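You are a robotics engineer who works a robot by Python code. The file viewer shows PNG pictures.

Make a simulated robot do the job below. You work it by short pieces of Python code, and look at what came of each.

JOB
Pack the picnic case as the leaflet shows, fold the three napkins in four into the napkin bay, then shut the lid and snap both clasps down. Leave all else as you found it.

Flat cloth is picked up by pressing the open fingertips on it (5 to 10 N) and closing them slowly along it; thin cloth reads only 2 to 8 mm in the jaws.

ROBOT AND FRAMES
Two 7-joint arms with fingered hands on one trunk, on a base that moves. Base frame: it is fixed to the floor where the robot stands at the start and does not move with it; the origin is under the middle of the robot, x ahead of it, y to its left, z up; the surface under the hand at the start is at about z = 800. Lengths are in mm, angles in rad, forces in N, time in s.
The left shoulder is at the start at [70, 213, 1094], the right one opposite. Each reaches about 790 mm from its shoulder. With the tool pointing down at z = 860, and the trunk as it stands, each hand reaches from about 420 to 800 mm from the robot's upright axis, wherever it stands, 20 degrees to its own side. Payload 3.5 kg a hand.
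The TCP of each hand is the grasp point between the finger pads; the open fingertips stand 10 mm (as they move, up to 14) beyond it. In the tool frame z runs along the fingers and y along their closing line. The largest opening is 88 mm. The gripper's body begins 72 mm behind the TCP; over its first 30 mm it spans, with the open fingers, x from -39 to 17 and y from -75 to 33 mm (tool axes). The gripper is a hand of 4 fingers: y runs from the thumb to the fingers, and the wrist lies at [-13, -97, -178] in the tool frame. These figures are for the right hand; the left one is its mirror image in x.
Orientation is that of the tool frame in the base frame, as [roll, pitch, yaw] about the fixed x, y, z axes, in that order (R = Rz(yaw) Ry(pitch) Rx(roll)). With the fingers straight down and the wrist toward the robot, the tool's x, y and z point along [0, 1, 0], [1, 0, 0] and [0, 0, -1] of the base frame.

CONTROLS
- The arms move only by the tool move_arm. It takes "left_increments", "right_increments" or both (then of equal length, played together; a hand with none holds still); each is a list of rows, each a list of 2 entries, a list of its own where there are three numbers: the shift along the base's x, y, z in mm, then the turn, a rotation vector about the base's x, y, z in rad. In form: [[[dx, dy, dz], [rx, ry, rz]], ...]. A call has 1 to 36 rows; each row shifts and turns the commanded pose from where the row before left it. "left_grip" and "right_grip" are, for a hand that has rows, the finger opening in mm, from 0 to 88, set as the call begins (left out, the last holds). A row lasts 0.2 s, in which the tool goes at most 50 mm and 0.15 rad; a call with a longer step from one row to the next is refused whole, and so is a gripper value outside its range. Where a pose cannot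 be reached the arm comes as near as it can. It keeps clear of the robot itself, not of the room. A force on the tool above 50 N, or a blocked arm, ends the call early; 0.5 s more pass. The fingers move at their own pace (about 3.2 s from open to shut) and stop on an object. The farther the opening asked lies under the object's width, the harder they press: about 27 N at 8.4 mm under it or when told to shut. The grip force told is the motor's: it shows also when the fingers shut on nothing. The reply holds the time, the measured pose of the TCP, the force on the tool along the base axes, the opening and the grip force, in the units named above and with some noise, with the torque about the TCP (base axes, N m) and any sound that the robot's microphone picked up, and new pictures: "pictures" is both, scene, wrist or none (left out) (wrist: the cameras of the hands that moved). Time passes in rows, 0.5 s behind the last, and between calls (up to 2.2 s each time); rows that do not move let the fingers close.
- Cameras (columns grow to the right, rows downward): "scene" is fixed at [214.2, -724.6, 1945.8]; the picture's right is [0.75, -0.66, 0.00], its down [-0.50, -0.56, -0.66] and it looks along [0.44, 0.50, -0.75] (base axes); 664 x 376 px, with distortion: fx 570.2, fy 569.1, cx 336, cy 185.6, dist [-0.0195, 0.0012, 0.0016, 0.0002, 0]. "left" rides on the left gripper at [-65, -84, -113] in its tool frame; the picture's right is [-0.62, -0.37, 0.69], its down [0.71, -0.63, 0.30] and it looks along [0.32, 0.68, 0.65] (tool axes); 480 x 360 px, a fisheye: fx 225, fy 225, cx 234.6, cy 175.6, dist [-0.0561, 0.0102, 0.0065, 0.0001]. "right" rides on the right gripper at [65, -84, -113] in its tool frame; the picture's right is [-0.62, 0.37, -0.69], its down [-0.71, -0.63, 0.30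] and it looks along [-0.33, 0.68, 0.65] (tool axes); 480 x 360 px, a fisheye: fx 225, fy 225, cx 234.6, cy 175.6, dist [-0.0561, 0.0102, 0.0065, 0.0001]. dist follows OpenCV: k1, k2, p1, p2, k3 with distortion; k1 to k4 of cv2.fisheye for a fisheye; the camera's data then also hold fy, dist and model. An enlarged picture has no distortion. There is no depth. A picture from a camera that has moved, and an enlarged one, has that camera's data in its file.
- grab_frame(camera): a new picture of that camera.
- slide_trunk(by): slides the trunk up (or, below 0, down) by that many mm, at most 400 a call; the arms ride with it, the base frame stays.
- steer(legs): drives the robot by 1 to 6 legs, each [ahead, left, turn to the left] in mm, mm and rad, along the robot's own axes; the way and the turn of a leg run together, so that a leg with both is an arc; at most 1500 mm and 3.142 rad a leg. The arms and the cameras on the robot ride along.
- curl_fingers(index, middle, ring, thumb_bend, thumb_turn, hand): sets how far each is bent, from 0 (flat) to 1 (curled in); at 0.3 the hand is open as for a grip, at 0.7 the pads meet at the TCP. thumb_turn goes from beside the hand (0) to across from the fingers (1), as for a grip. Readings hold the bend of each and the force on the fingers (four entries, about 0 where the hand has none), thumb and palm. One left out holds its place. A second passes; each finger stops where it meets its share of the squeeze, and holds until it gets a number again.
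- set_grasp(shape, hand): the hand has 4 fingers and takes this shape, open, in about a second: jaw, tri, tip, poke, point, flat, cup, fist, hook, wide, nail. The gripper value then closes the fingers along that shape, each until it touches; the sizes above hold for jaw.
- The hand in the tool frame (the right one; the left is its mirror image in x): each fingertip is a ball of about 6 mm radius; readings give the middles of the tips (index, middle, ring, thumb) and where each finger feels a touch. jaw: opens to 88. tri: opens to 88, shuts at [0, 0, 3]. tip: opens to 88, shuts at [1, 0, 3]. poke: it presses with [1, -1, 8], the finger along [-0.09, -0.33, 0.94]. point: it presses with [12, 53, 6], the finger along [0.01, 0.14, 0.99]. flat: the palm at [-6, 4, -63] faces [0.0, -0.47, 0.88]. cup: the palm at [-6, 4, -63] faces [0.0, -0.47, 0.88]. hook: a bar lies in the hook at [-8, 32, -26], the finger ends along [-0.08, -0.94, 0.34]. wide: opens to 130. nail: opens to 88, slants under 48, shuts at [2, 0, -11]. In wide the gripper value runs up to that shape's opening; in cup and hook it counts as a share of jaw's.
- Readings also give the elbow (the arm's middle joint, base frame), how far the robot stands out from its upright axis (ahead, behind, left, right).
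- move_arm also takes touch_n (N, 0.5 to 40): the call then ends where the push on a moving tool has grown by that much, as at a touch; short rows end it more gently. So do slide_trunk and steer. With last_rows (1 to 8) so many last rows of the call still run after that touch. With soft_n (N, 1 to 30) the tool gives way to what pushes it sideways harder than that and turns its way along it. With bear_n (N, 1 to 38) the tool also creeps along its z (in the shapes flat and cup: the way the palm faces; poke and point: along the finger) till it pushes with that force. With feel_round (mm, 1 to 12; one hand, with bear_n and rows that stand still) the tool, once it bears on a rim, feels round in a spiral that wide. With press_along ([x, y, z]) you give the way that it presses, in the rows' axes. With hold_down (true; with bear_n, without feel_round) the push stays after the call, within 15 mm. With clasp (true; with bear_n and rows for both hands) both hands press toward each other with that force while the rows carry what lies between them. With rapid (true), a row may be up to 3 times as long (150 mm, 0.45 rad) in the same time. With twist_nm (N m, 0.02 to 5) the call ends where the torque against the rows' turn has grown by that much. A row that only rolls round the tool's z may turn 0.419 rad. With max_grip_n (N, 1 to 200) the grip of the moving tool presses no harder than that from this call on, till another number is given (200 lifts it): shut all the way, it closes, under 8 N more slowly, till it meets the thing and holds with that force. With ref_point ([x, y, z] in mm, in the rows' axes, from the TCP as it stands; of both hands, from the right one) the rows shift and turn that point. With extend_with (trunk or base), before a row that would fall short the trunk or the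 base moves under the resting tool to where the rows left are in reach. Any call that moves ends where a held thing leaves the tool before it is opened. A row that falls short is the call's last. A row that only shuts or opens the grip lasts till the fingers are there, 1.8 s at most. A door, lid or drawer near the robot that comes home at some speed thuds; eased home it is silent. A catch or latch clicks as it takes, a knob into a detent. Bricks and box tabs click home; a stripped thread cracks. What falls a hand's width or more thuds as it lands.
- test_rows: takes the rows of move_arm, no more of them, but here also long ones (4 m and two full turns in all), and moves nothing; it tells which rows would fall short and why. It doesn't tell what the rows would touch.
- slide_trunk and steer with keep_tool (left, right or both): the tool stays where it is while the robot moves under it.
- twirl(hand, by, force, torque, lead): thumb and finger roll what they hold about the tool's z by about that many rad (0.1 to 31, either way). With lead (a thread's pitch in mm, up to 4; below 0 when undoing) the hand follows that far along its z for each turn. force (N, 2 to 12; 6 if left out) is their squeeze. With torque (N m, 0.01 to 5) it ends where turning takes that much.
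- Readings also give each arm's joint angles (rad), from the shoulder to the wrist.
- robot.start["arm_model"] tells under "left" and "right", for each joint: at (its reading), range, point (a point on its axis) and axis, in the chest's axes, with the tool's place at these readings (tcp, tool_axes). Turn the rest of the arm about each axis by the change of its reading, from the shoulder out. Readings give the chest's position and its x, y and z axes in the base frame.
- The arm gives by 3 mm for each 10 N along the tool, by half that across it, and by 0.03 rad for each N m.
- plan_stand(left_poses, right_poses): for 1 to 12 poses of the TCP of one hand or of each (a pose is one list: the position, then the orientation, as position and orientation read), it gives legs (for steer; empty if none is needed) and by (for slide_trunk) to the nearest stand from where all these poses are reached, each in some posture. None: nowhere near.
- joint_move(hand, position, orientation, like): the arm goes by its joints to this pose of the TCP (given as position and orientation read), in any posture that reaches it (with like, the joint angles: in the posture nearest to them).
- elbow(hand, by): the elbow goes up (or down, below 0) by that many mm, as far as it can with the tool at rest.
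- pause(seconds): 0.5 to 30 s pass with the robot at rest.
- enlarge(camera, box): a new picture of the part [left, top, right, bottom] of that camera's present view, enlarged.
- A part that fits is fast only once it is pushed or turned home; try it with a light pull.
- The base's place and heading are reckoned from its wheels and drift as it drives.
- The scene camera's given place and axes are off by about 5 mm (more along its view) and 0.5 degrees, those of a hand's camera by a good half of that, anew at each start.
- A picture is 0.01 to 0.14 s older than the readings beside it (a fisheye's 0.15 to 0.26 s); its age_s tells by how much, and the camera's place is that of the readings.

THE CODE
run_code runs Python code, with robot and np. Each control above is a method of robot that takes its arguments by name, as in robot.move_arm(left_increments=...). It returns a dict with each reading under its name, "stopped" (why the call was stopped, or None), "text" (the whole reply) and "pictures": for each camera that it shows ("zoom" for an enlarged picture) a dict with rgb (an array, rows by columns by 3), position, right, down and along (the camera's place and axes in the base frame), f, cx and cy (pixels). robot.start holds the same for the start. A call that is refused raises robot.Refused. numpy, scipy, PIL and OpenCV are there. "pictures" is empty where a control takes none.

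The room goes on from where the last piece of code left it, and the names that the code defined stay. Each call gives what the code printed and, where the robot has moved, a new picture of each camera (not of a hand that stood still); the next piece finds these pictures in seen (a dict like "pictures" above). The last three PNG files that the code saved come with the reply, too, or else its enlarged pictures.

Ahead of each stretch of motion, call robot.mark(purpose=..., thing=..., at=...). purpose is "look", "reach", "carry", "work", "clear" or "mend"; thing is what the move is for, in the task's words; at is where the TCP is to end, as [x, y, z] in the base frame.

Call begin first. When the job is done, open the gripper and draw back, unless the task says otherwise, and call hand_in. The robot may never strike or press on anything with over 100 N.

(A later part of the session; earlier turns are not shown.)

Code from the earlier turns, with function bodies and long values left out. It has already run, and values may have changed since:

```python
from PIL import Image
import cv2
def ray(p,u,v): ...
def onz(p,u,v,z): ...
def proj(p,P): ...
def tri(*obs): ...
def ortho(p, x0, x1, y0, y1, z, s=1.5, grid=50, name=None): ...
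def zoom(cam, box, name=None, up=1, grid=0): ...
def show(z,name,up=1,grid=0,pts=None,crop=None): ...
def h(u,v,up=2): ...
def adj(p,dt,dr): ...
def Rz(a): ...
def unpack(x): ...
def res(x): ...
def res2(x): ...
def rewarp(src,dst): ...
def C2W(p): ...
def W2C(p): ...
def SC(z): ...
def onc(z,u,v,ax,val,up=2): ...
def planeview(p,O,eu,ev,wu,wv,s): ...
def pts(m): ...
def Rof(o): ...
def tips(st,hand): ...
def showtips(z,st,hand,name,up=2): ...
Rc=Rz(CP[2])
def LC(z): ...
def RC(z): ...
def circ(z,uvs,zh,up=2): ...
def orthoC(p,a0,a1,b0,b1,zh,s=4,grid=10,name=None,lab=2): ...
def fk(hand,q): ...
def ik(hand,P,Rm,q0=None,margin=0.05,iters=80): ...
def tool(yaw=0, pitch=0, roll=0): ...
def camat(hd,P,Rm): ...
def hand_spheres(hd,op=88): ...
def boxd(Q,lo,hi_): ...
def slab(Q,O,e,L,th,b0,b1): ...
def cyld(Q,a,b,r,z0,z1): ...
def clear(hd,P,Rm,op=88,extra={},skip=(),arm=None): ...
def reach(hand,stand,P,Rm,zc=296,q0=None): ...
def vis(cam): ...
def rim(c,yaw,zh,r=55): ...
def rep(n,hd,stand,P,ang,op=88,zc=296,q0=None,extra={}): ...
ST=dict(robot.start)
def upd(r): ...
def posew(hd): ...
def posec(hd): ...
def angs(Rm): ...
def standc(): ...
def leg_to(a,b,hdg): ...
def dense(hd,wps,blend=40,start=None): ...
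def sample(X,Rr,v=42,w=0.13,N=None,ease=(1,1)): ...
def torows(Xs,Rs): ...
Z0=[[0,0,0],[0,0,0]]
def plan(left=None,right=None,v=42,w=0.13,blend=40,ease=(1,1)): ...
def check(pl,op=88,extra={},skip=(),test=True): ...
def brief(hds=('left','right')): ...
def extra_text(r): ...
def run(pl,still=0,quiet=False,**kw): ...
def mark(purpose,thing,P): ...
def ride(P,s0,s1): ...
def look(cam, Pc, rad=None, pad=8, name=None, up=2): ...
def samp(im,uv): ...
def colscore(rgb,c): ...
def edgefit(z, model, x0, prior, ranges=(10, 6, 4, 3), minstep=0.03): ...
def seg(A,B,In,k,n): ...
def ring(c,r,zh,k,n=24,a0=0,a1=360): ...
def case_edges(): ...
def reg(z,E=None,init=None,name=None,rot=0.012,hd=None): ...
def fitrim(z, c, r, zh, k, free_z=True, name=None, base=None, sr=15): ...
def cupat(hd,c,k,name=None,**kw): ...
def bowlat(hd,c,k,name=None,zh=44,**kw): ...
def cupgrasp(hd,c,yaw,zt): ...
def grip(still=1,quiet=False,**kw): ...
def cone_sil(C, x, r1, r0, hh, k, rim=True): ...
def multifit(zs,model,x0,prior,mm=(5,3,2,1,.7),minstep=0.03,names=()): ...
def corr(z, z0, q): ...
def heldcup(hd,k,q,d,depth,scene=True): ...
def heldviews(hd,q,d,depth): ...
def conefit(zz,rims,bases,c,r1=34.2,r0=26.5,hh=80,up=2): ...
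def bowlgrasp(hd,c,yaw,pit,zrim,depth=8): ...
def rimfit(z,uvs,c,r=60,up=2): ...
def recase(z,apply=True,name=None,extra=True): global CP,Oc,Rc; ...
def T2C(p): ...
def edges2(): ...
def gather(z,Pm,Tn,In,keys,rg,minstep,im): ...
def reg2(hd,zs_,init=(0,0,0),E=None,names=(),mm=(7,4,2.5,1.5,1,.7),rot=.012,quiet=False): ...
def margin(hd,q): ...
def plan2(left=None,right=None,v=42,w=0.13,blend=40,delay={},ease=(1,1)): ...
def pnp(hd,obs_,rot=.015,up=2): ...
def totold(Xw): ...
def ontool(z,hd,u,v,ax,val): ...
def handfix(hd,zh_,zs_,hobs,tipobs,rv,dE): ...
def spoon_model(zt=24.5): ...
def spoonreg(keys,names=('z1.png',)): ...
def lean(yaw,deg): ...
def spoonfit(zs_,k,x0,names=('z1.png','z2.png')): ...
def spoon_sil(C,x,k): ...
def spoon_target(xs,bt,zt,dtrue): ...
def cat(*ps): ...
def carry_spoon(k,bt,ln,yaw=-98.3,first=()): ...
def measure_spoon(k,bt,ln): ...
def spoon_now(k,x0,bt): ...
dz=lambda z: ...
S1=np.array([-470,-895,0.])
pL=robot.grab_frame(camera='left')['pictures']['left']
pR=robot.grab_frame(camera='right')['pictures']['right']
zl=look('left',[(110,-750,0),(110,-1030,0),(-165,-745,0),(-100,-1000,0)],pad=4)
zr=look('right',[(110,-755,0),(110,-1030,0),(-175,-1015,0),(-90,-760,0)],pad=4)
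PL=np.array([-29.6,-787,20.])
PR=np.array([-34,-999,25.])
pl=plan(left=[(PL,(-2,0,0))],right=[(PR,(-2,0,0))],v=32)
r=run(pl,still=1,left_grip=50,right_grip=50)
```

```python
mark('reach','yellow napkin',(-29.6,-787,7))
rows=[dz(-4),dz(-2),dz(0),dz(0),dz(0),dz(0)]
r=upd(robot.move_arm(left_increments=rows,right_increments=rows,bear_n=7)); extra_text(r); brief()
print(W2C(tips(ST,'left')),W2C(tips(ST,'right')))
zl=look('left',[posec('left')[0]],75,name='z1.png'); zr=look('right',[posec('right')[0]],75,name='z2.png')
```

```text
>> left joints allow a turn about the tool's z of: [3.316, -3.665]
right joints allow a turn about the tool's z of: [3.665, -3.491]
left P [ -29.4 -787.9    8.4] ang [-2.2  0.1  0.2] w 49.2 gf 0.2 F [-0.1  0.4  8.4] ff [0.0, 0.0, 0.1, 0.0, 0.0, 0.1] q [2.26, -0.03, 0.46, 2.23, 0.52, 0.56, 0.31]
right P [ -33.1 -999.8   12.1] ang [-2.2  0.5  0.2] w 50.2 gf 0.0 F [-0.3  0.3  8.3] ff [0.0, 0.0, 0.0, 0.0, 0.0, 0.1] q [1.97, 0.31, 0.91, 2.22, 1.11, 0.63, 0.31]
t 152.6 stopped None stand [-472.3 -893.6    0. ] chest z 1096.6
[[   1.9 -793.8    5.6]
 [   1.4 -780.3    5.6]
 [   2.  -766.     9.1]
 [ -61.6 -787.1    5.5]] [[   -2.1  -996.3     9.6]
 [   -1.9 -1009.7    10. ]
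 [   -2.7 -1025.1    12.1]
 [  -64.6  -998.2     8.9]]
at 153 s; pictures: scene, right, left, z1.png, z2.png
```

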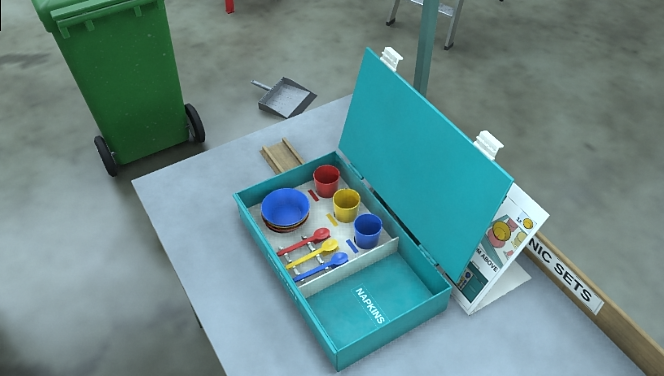

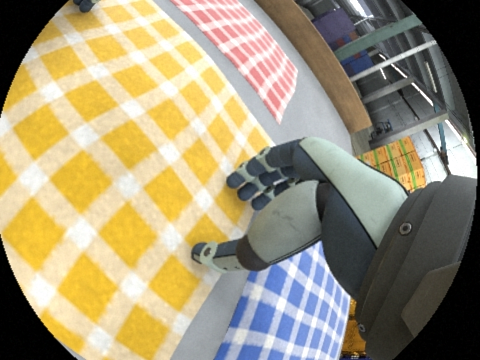

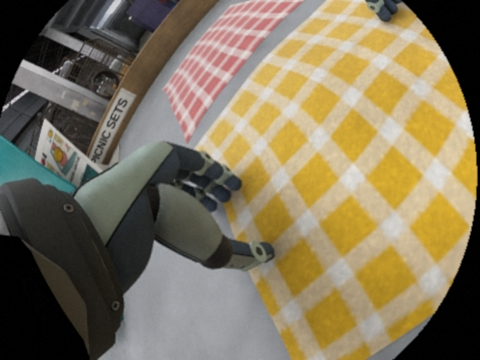

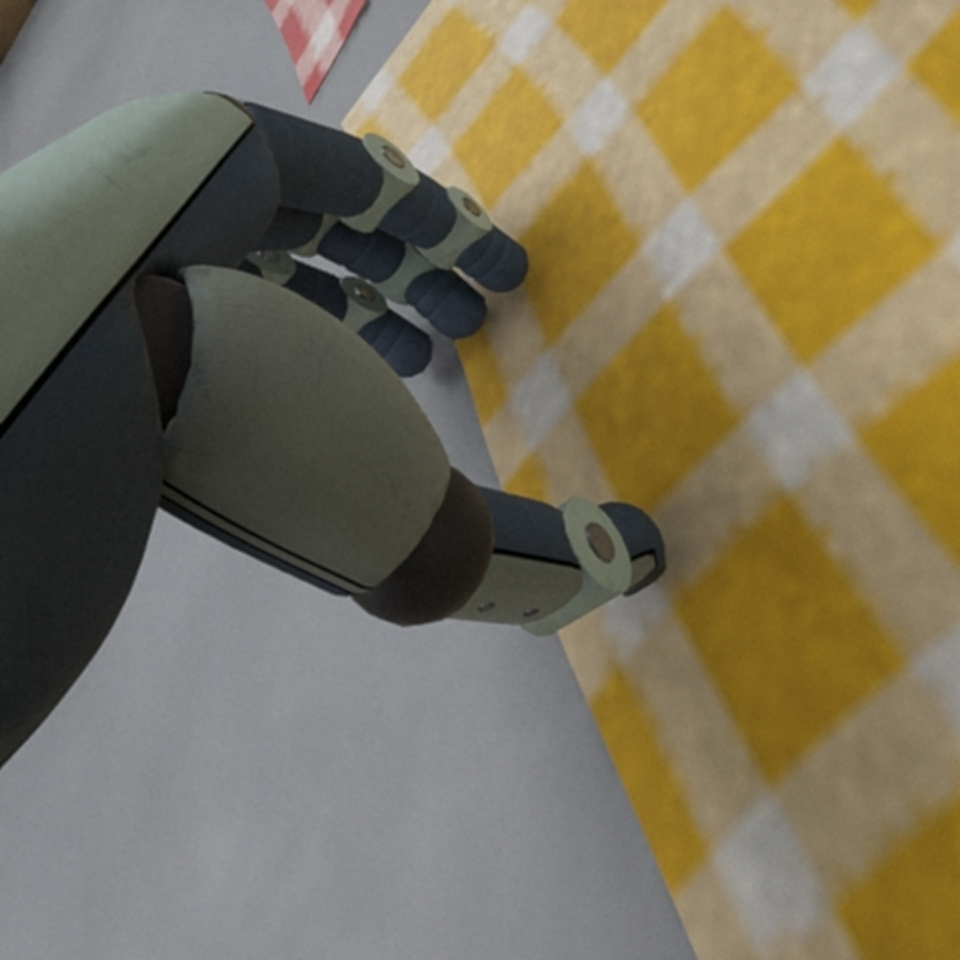

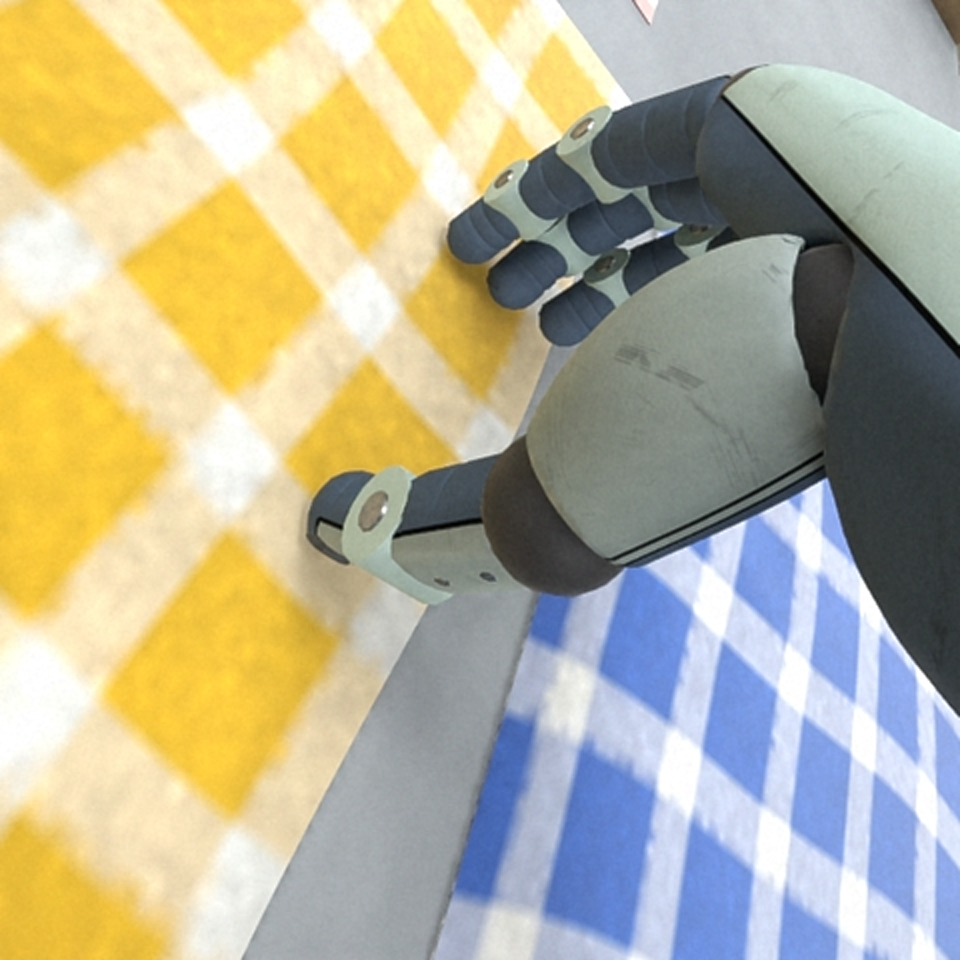

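```python
mark('work','yellow napkin',posec('left')[0])
rows=[Z0]*11
r=upd(robot.move_arm(left_increments=rows,right_increments=rows,bear_n=7,left_grip=0,right_grip=0,max_grip_n=16)); extra_text(r); brief()
print(ST['left_fingertips'],ST['right_fingertips'])
zl=look('left',[posec('left')[0]],75,name='z1.png'); zr=look('right',[posec('right')[0]],75,name='z2.png')
```

```text
>> left joints allow a turn about the tool's z of: [3.316, -3.665]
right joints allow a turn about the tool's z of: [3.665, -3.491]
left P [ -29.7 -787.9    9.6] ang [-2.2  0.1  0.1] w 0.0 gf 16.4 F [-1.1 -0.2  5.5] ff [0.0, 0.0, 0.1, 0.0, 0.0, 0.1] q [2.26, -0.03, 0.46, 2.23, 0.52, 0.56, 0.31]
right P [ -34.4 -999.4   12.7] ang [-2.2  0.3  0.2] w 0.0 gf 15.9 F [-0.9  0.3  7.9] ff [0.0, 0.0, 0.1, 0.0, 0.1, 0.0] q [1.97, 0.31, 0.91, 2.22, 1.11, 0.62, 0.31]
t 157.8 stopped None stand [-472.3 -893.6    0. ] chest z 1096.5
[[-5.1, 3.1, 4.4], [10.7, 0.8, 3.9], [23.1, -0.8, 0.1], [-0.4, -8.4, 3.0]] [[6.0, 2.9, 4.0], [-7.5, 2.7, 4.4], [-23.7, -0.9, 0.4], [-0.1, -6.8, 2.7]]
at 158 s; pictures: scene, right, left, z1.png, z2.png
```

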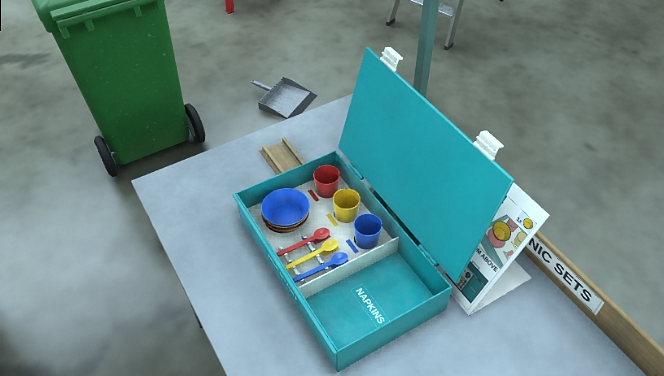

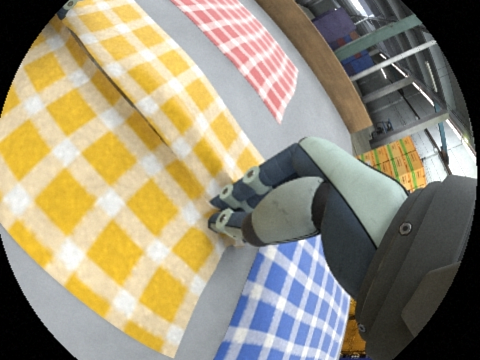

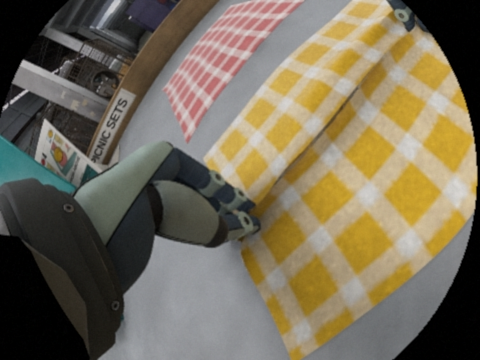

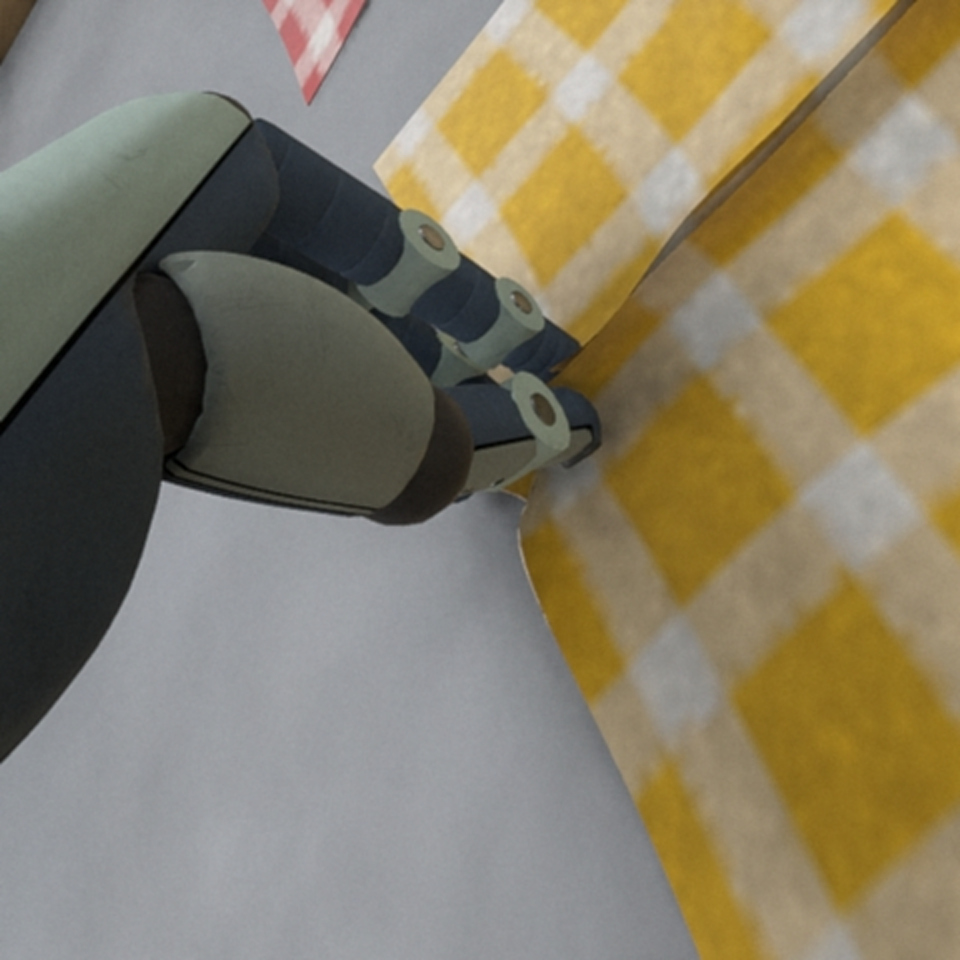

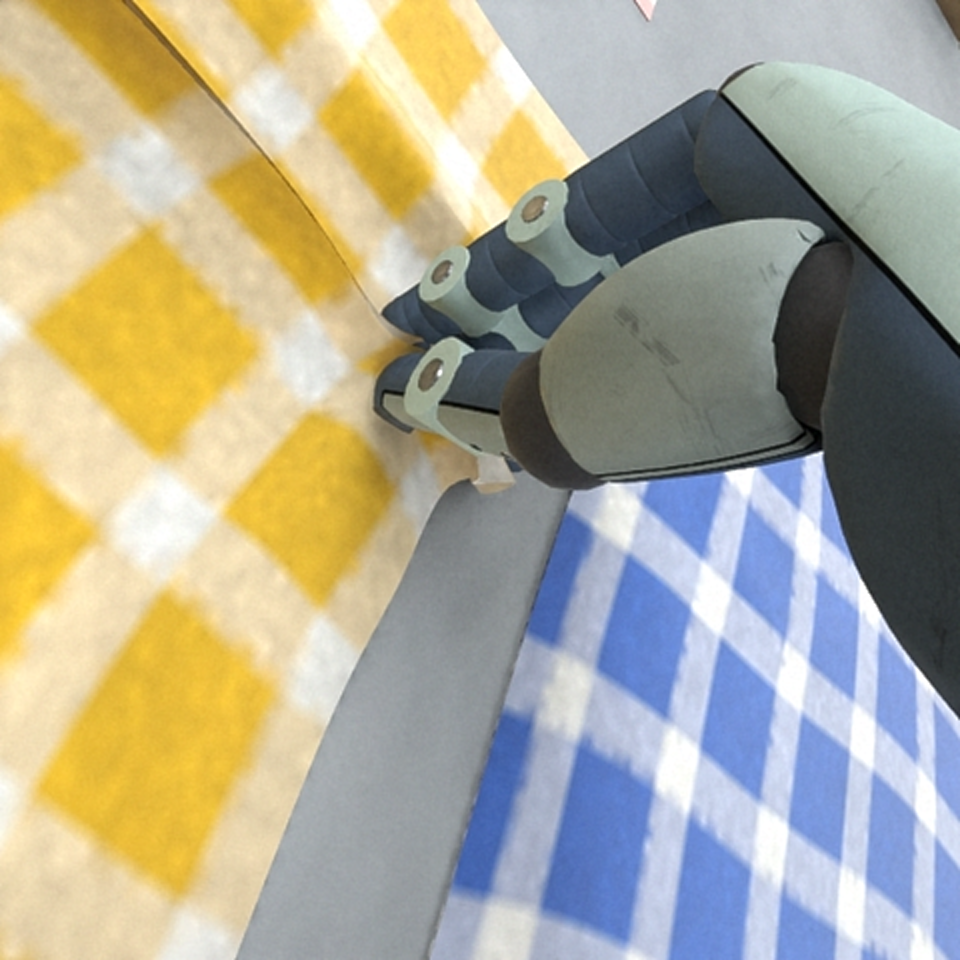

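```python
pL=seen['left']; pR=seen['right']
orthoC(pL,-190,130,-1050,-730,-4,3,10,'z1.png',lab=5); orthoC(pR,-190,130,-1050,-730,3,3,10,'z2.png',lab=5);
zr=look('right',[posec('right')[0]+[0,10,0]],28,name='z3.png'); print(r['text'])
```

```text
t: 157.8
left_position: [464.3, -630.6, 807.9]
left_orientation: [3.14, -0.002, 1.349]
left_wrist_force: [-1.1, 0.0, 5.5]
left_mean force: [-1.04, 0.01, 6.91]
left_wrist_torque: [0.01, 0.01, -0.01]
left_width: 0.0
left_gripper_force: 16.4
left_shape: jaw
left_bend: [0.7, 0.71, 0.72, 0.7, 1.0]
left_finger forces: [0.0, 0.0, 0.1, 0.0, 0.0, 0.1]
left_fingertips: [[-5.1, 3.1, 4.4], [10.7, 0.8, 3.9], [23.1, -0.8, 0.1], [-0.4, -8.4, 3.0]]
left_joint angles: [2.26, -0.028, 0.456, 2.234, 0.515, 0.555, 0.307]
left_elbow: [355.1, -523.0, 1264.0]
right_position: [421.1, -837.7, 811.0]
right_orientation: [3.136, -0.003, 1.349]
right_wrist_force: [-0.8, 0.5, 7.9]
right_mean force: [-1.06, 0.71, 6.97]
right_wrist_torque: [-0.02, -0.03, 0.0]
right_width: 0.0
right_gripper_force: 15.9
right_shape: jaw
right_bend: [0.7, 0.71, 0.72, 0.7, 1.0]
right_finger forces: [0.0, 0.0, 0.1, 0.0, 0.1, 0.0]
right_fingertips: [[6.0, 2.9, 4.0], [-7.5, 2.7, 4.4], [-23.7, -0.9, 0.4], [-0.1, -6.8, 2.7]]
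right_joint angles: [1.974, 0.311, 0.906, 2.225, 1.108, 0.62, 0.312]
right_elbow: [296.1, -992.8, 1192.9]
left joints allow a turn about the tool's z of: [3.316, -3.665]
right joints allow a turn about the tool's z of: [3.665, -3.491]
trunk travel left (down, up): [-659.0, 181.0]
robot x, y, heading: [9.8, -653.7, -0.183]
stands out: [480.0, 260.0, 270.0, 350.0]
chest position: [13.0, -654.5, 1096.5]
chest axes: [[0.9831, -0.1832, -0.0015], [0.1832, 0.9831, 0.0002], [0.0014, -0.0004, 1.0]]
at 158 s; pictures: z1.png, z2.png, z3.png
```

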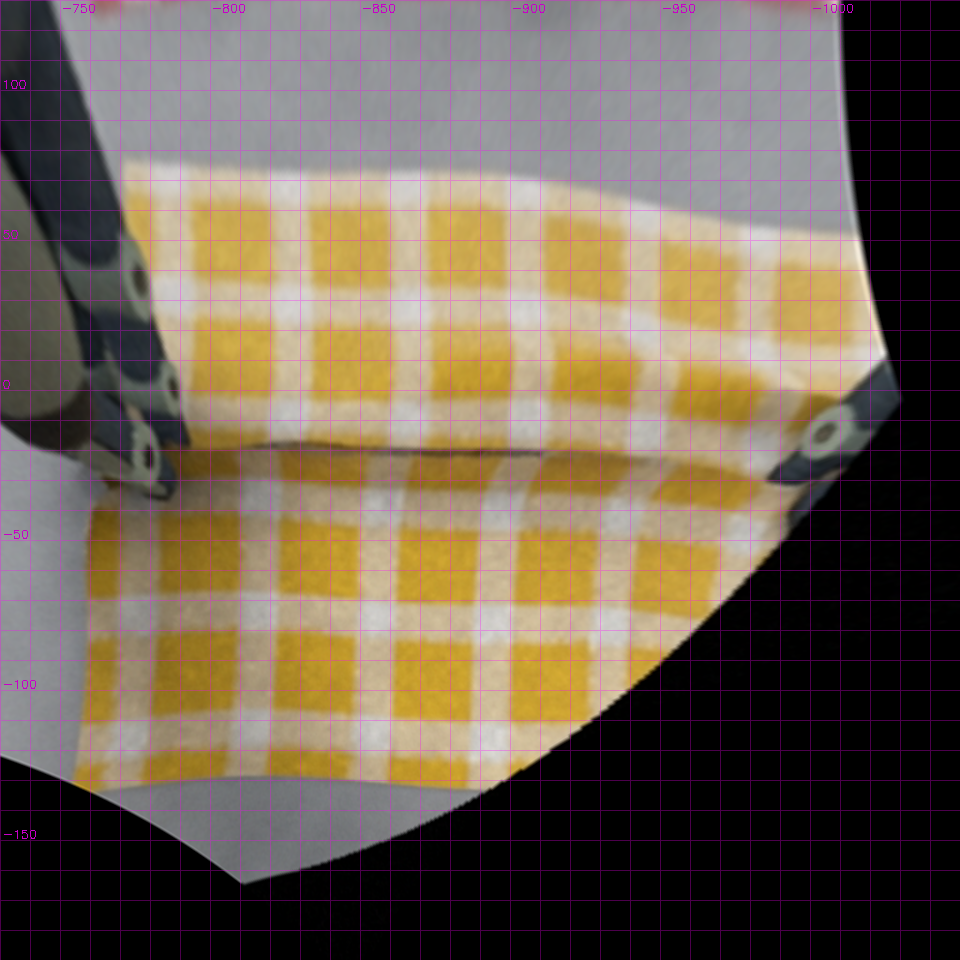

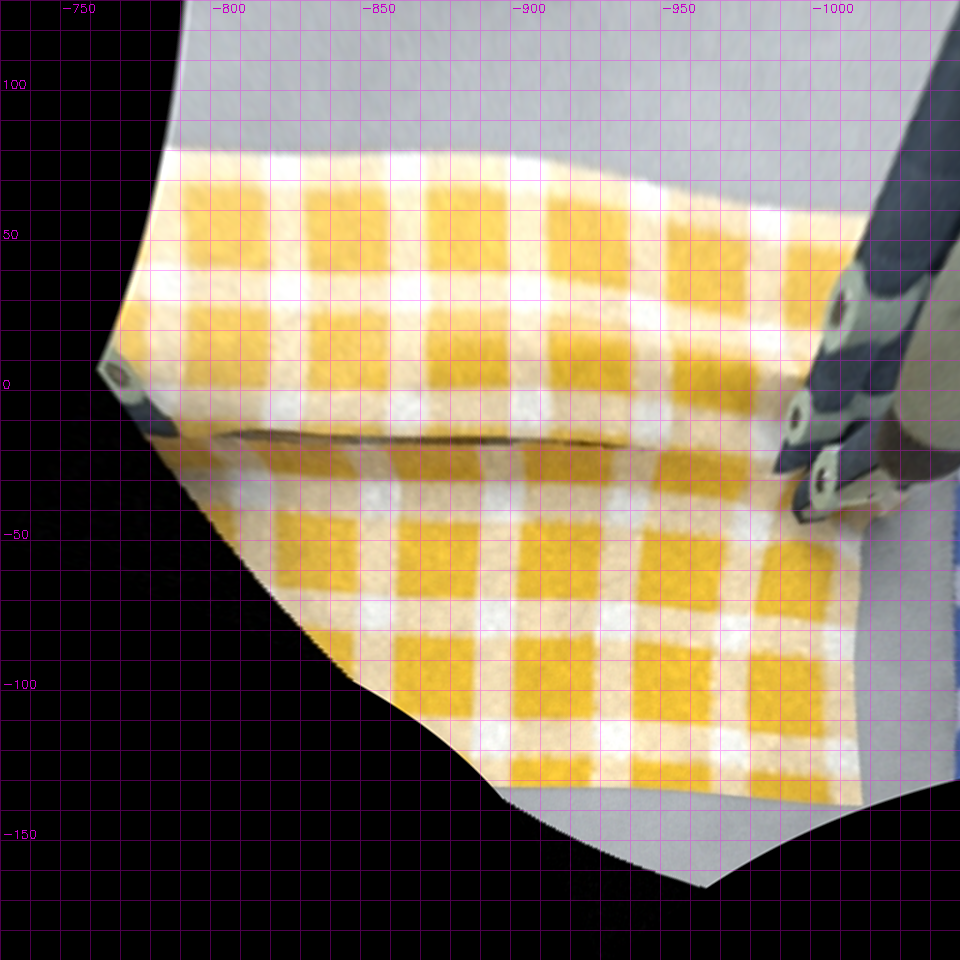

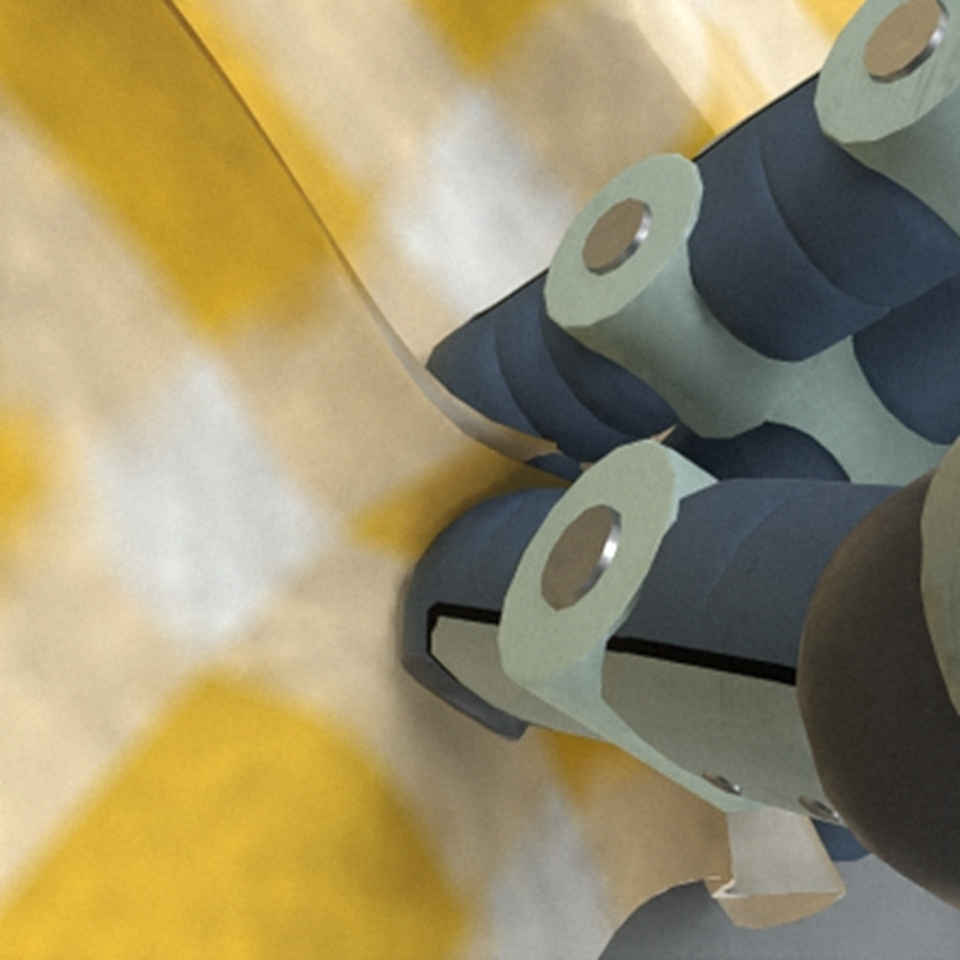

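```python
mark('work','yellow napkin',posec('left')[0]+[0,0,50])
rows=[dz(6),dz(12),dz(16),dz(16)]
r=upd(robot.move_arm(left_increments=rows,right_increments=rows)); extra_text(r); brief()
show(robot.grab_frame(camera='right')['pictures']['right'],'z1.png',2); show(robot.grab_frame(camera='left')['pictures']['left'],'z2.png',2)
```

```text
>> left joints allow a turn about the tool's z of: [3.491, -0.873]
right joints allow a turn about the tool's z of: [3.665, -3.491]
left P [ -30.2 -787.9   55.8] ang [-2.2  0.   0.1] w 0.0 gf 15.8 F [-0.1 -0.2 -0.3] ff [0.0, 0.1, 0.0, 0.1, 0.0, 0.0] q [2.43, 0.02, 0.5, 2.3, 0.52, 0.43, 0.3]
right P [  -33.7 -1000.     59.2] ang [-2.2 -0.   0.2] w 0.0 gf 16.0 F [ 0.   0.5 -0.5] ff [0.0, 0.1, 0.0, 0.0, 0.0, 0.1] q [2.12, 0.35, 0.96, 2.28, 1.14, 0.48, 0.33]
t 159.2 stopped None stand [-472.3 -893.6    0. ] chest z 1096.3
at 159 s; pictures: scene, right, left, z1.png, z2.png
```

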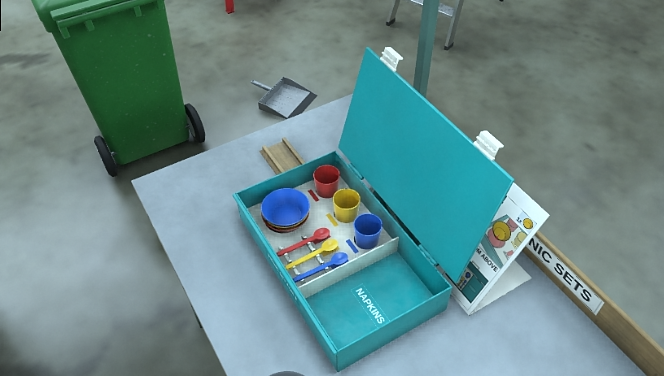

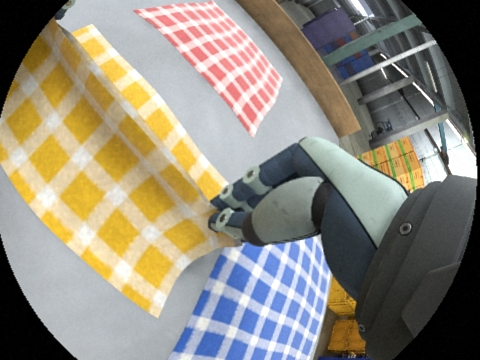

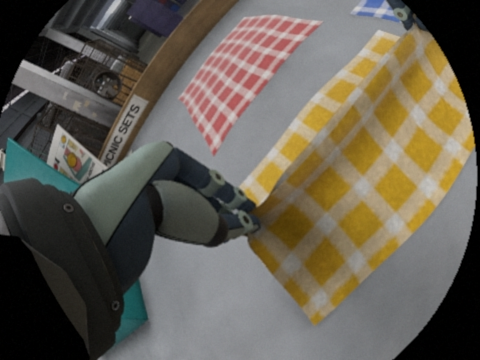

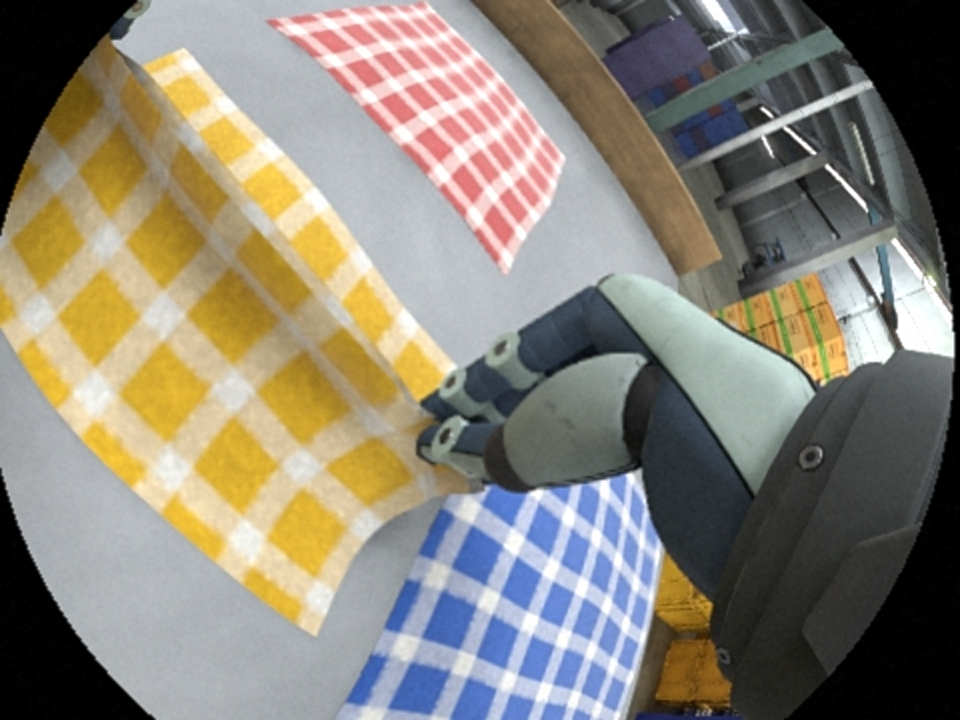

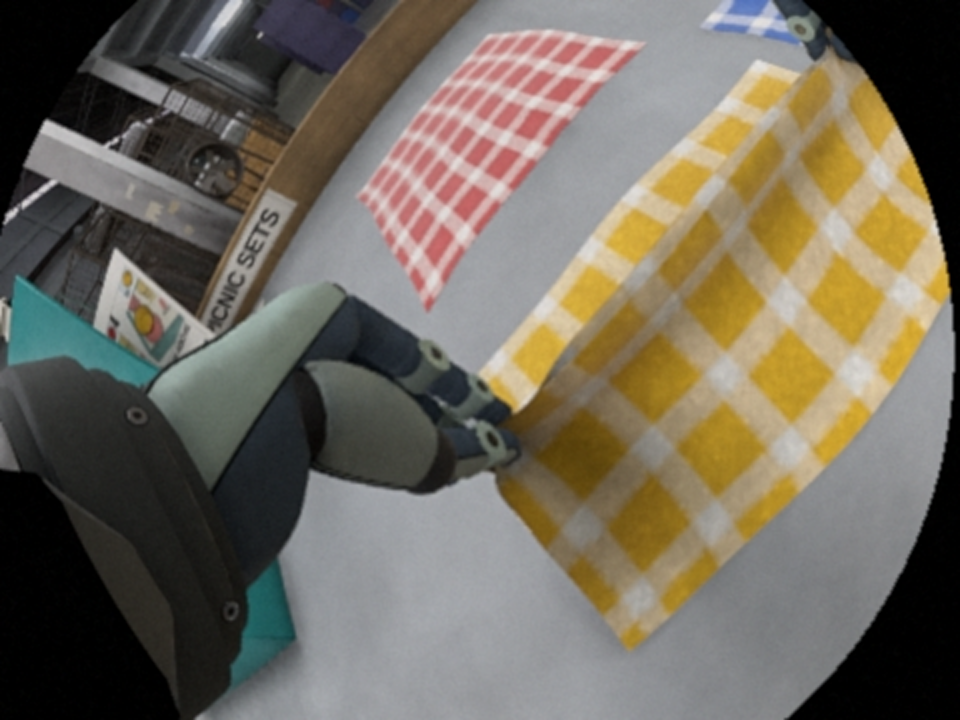

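```python
mark('work','yellow napkin',posec('left')[0]+[0,0,78])
rows=[dz(14),dz(24),dz(24),dz(16)]
r=upd(robot.move_arm(left_increments=rows,right_increments=rows)); extra_text(r); brief()
show(robot.grab_frame(camera='right')['pictures']['right'],'z1.png',2); show(robot.grab_frame(camera='left')['pictures']['left'],'z2.png',2)
```

```text
>> left joints allow a turn about the tool's z of: [3.491, -1.047]
right joints allow a turn about the tool's z of: [1.92, -3.491]
left P [ -29.6 -788.1  134.2] ang [-2.2  0.   0.1] w 0.0 gf 15.4 F [ 0.1 -0.1 -0.3] ff [0.0, 0.0, 0.0, 0.0, 0.0, 0.0] q [2.69, 0.11, 0.56, 2.32, 0.52, 0.18, 0.25]
right P [  -33.8 -1000.3   137.4] ang [-2.1 -0.1  0.2] w 0.0 gf 15.7 F [ 0.1  0.7 -0.5] ff [0.1, 0.0, 0.1, 0.0, 0.0, 0.1] q [2.33, 0.43, 1.09, 2.31, 1.19, 0.21, 0.28]
t 160.7 stopped None stand [-472.3 -893.6    0. ] chest z 1094.9
at 161 s; pictures: scene, right, left, z1.png, z2.png
```

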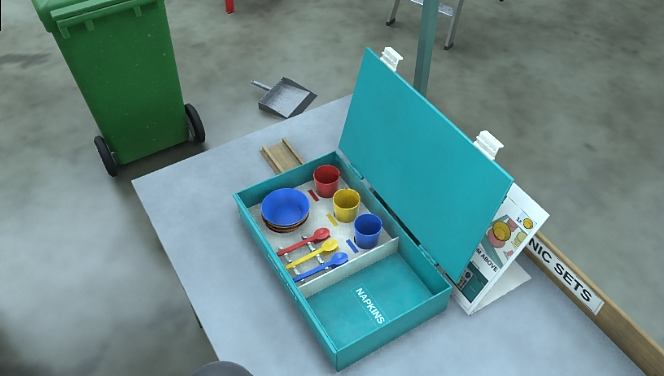

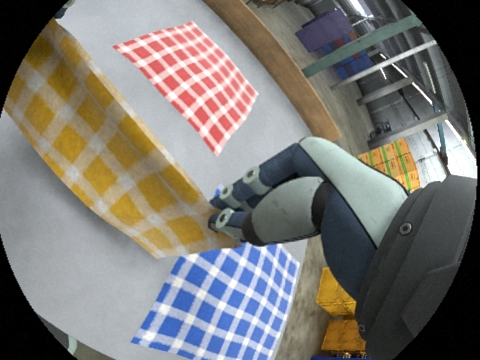

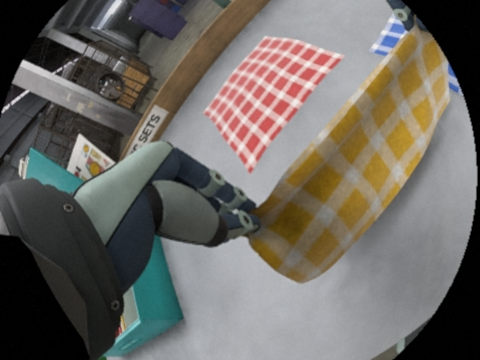

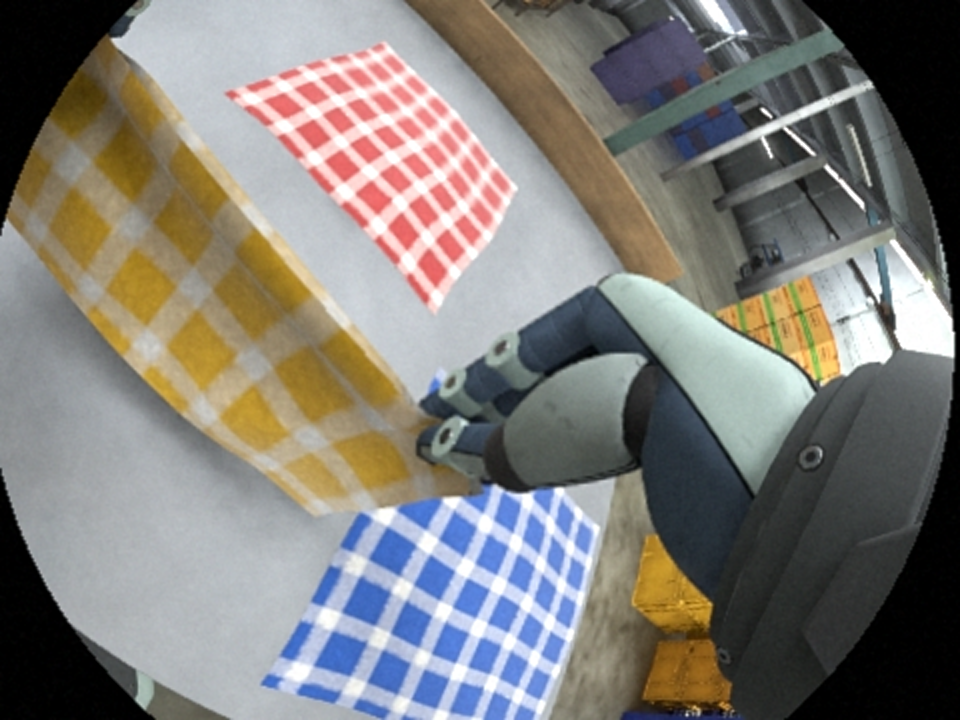

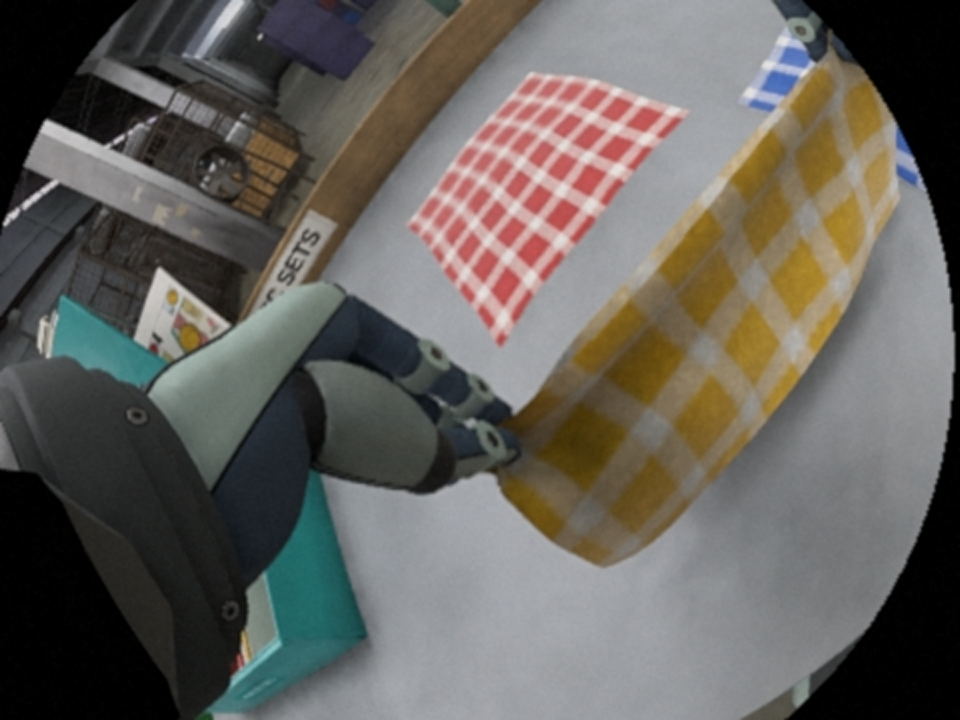

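```python
def orthoP(p,O,U,V,w,h_,s=3,grid=10):
    # plane image: origin O (case frame) top-left, U to the right, V down
    u,v=np.meshgrid(np.arange(0,w,1/s),np.arange(0,h_,1/s))
    Pw=C2W(np.array(O,float)+u.reshape(-1,1)*np.array(U,float)+v.reshape(-1,1)*np.array(V,float)); uv=proj(p,Pw)
    if p.get('model')!='fisheye': uv[((Pw-p['position'])@p['along'])<=0]=-1e4
    im=np.ascontiguousarray(cv2.remap(p['rgb'],uv[:,0].reshape(u.shape).astype('f4'),uv[:,1].reshape(u.shape).astype('f4'),cv2.INTER_CUBIC))
    if grid:
        ov=im.copy()
        for x in range(0,int(w),grid): cv2.line(ov,(int(x*s),0),(int(x*s),im.shape[0]),(255,0,255),1)
        for y in range(0,int(h_),grid): cv2.line(ov,(0,int(y*s)),(im.shape[1],int(y*s)),(255,0,255),1)
        im=cv2.addWeighted(ov,.25,im,.75,0)
    return im
pL=robot.grab_frame(camera='left')['pictures']['left']; pR=robot.grab_frame(camera='right')['pictures']['right']
def shift(p,dc): 
    w=dict(p); w['position']=np.array(p['position'])+Rc@np.array(dc,float); return w
pLs=shift(pL,(0,0,5)); pRs=shift(pR,(0,0,-3))
ims=[orthoP(p,(-32,-740,160),(0,-1,0),(0,0,-1),300,190,3,20) for p in(pLs,pRs)]
Image.fromarray(np.vstack(ims)).save('z1.png')
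```

```text
at 162 s; pictures: z1.png
```

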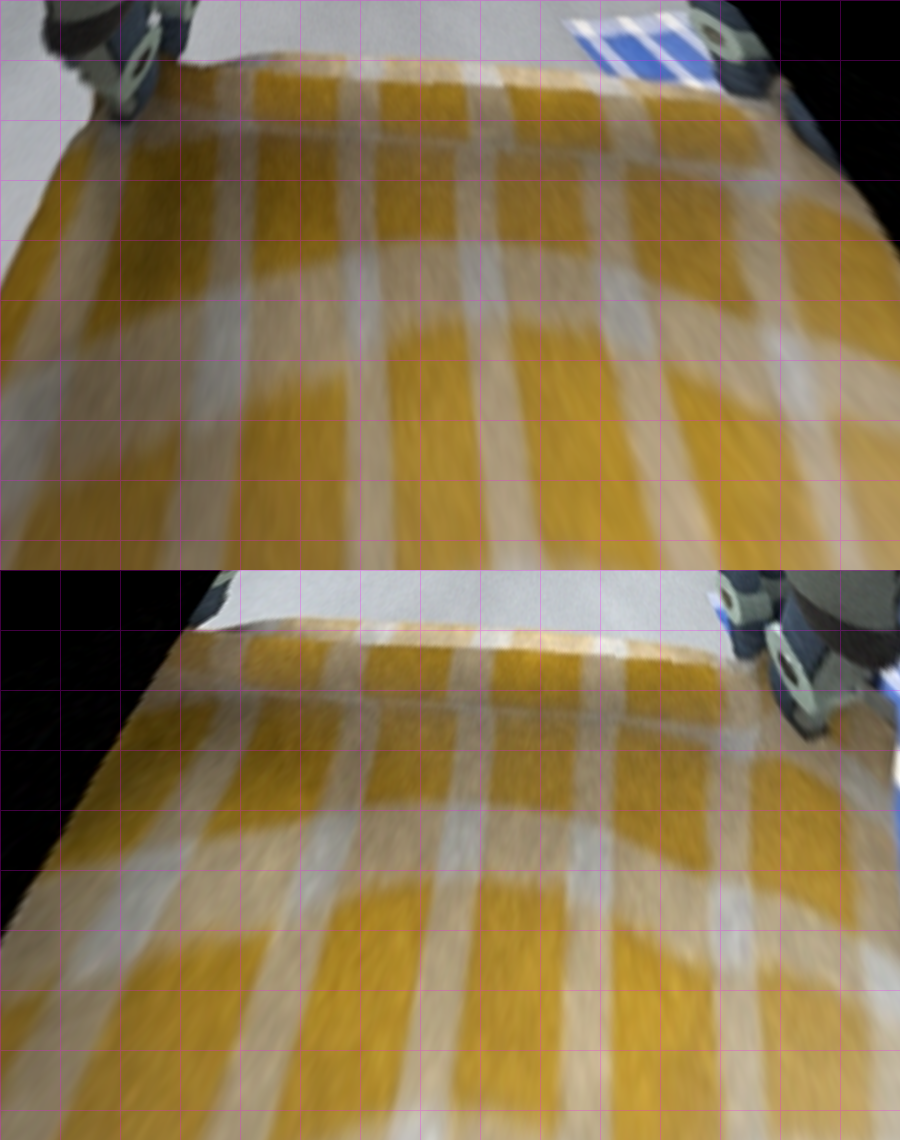

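```python
ims=[orthoC(p,-130,40,-1060,-720,30,3,10,None,lab=5) for p in(pLs,pRs)]
Image.fromarray(np.vstack(ims)).save('z1.png'); print(W2C(pLs['position']),W2C(pRs['position']))
```

```text
[-116.6 -850.3  253.4] [-116.4 -931.6  248.4]
at 162 s; pictures: z1.png
```

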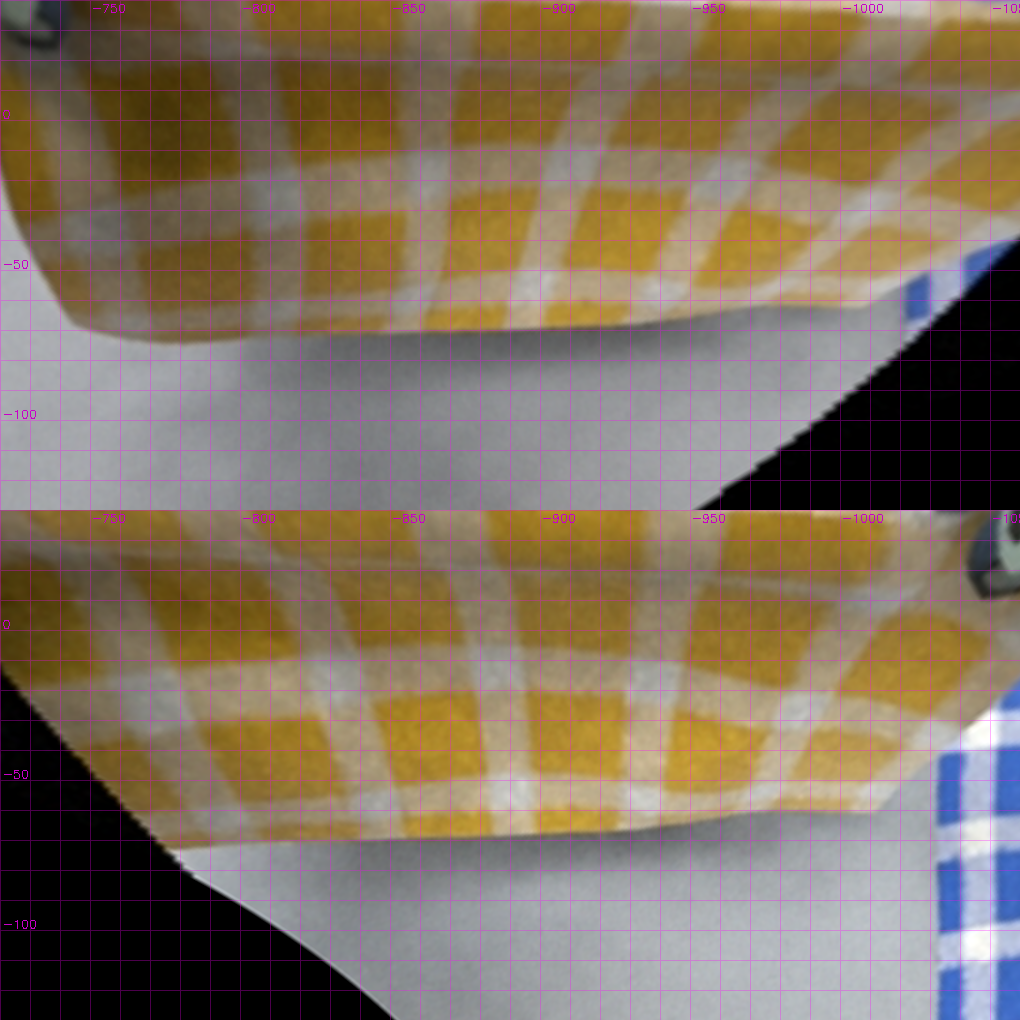

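```python
PL,_=posec('left'); PR,_=posec('right'); dLR=PR-PL
def both(wps,**kw):
    return plan(left=[(np.array(w[0],float),)+tuple(w[1:]) for w in wps],right=[(np.array(w[0],float)+dLR,)+tuple(w[1:]) for w in wps],**kw)
pl=both([((-50,-788,116),(-2,-30,0))],v=20,w=.11)
check(pl,0)
mark('work','yellow napkin',(-50,-788,116))
r=run(pl)
pL=robot.grab_frame(camera='left')['pictures']['left']; pR=robot.grab_frame(camera='right')['pictures']['right']
pLs=shift(pL,(0,0,5)); pRs=shift(pR,(0,0,-3))
ims=[orthoC(p,-160,40,-1060,-720,15,3,10,None,lab=5) for p in(pLs,pRs)]
Image.fromarray(np.vstack(ims)).save('z1.png'); print(W2C(pLs['position']),W2C(pRs['position']))
```

```text
left rows 7 ikerr 0 [2.52, 0.12, 0.52, 1.96, 0.48, -0.49, 0.05] {'table': (104, 4, 7), 'front': (272, 13, 6), 'rightw': (272, 13, 7), 'back': (389, 14, 3)}
right rows 7 ikerr 0 [2.2, 0.42, 1.06, 1.92, 1.15, -0.34, -0.08] {'table': (107, 4, 7), 'front': (459, 23, 6), 'rightw': (460, 23, 6), 'back': (569, 23, 7)}
every row is in reach
left fingertips at the last pose, as now bent (base frame): [[445.0, -632.0, 909.0], [445.0, -615.0, 912.0], [448.0, -604.0, 915.0], [437.0, -626.0, 915.0]]
right fingertips at the last pose, as now bent (base frame): [[403.0, -828.0, 912.0], [400.0, -842.0, 912.0], [395.0, -856.0, 918.0], [395.0, -833.0, 917.0]]
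>> left joints allow a turn about the tool's z of: [2.094, -0.873]
right joints allow a turn about the tool's z of: [1.047, -3.142]
left P [ -49.8 -787.7  116.1] ang [ -1.7 -30.    0.1] w 0.0 gf 16.2 F [0.4 0.3 0.3] ff [0.0, 0.1, 0.0, 0.0, 0.0, 0.0] q [2.54, 0.13, 0.52, 1.99, 0.48, -0.48, 0.07]
right P [ -54.9 -999.6  119. ] ang [ -1.7 -29.7  -0.1] w 0.0 gf 16.6 F [-0.7  0.2 -0.4] ff [0.0, 0.1, 0.0, 0.0, 0.1, 0.0] q [2.21, 0.43, 1.08, 1.96, 1.16, -0.33, -0.06]
t 163.7 stopped None stand [-472.3 -893.6    0. ] chest z 1095.4
[ -68.2 -853.1  261.8] [ -70.4 -932.9  256.5]
at 164 s; pictures: scene, right, left, z1.png
```

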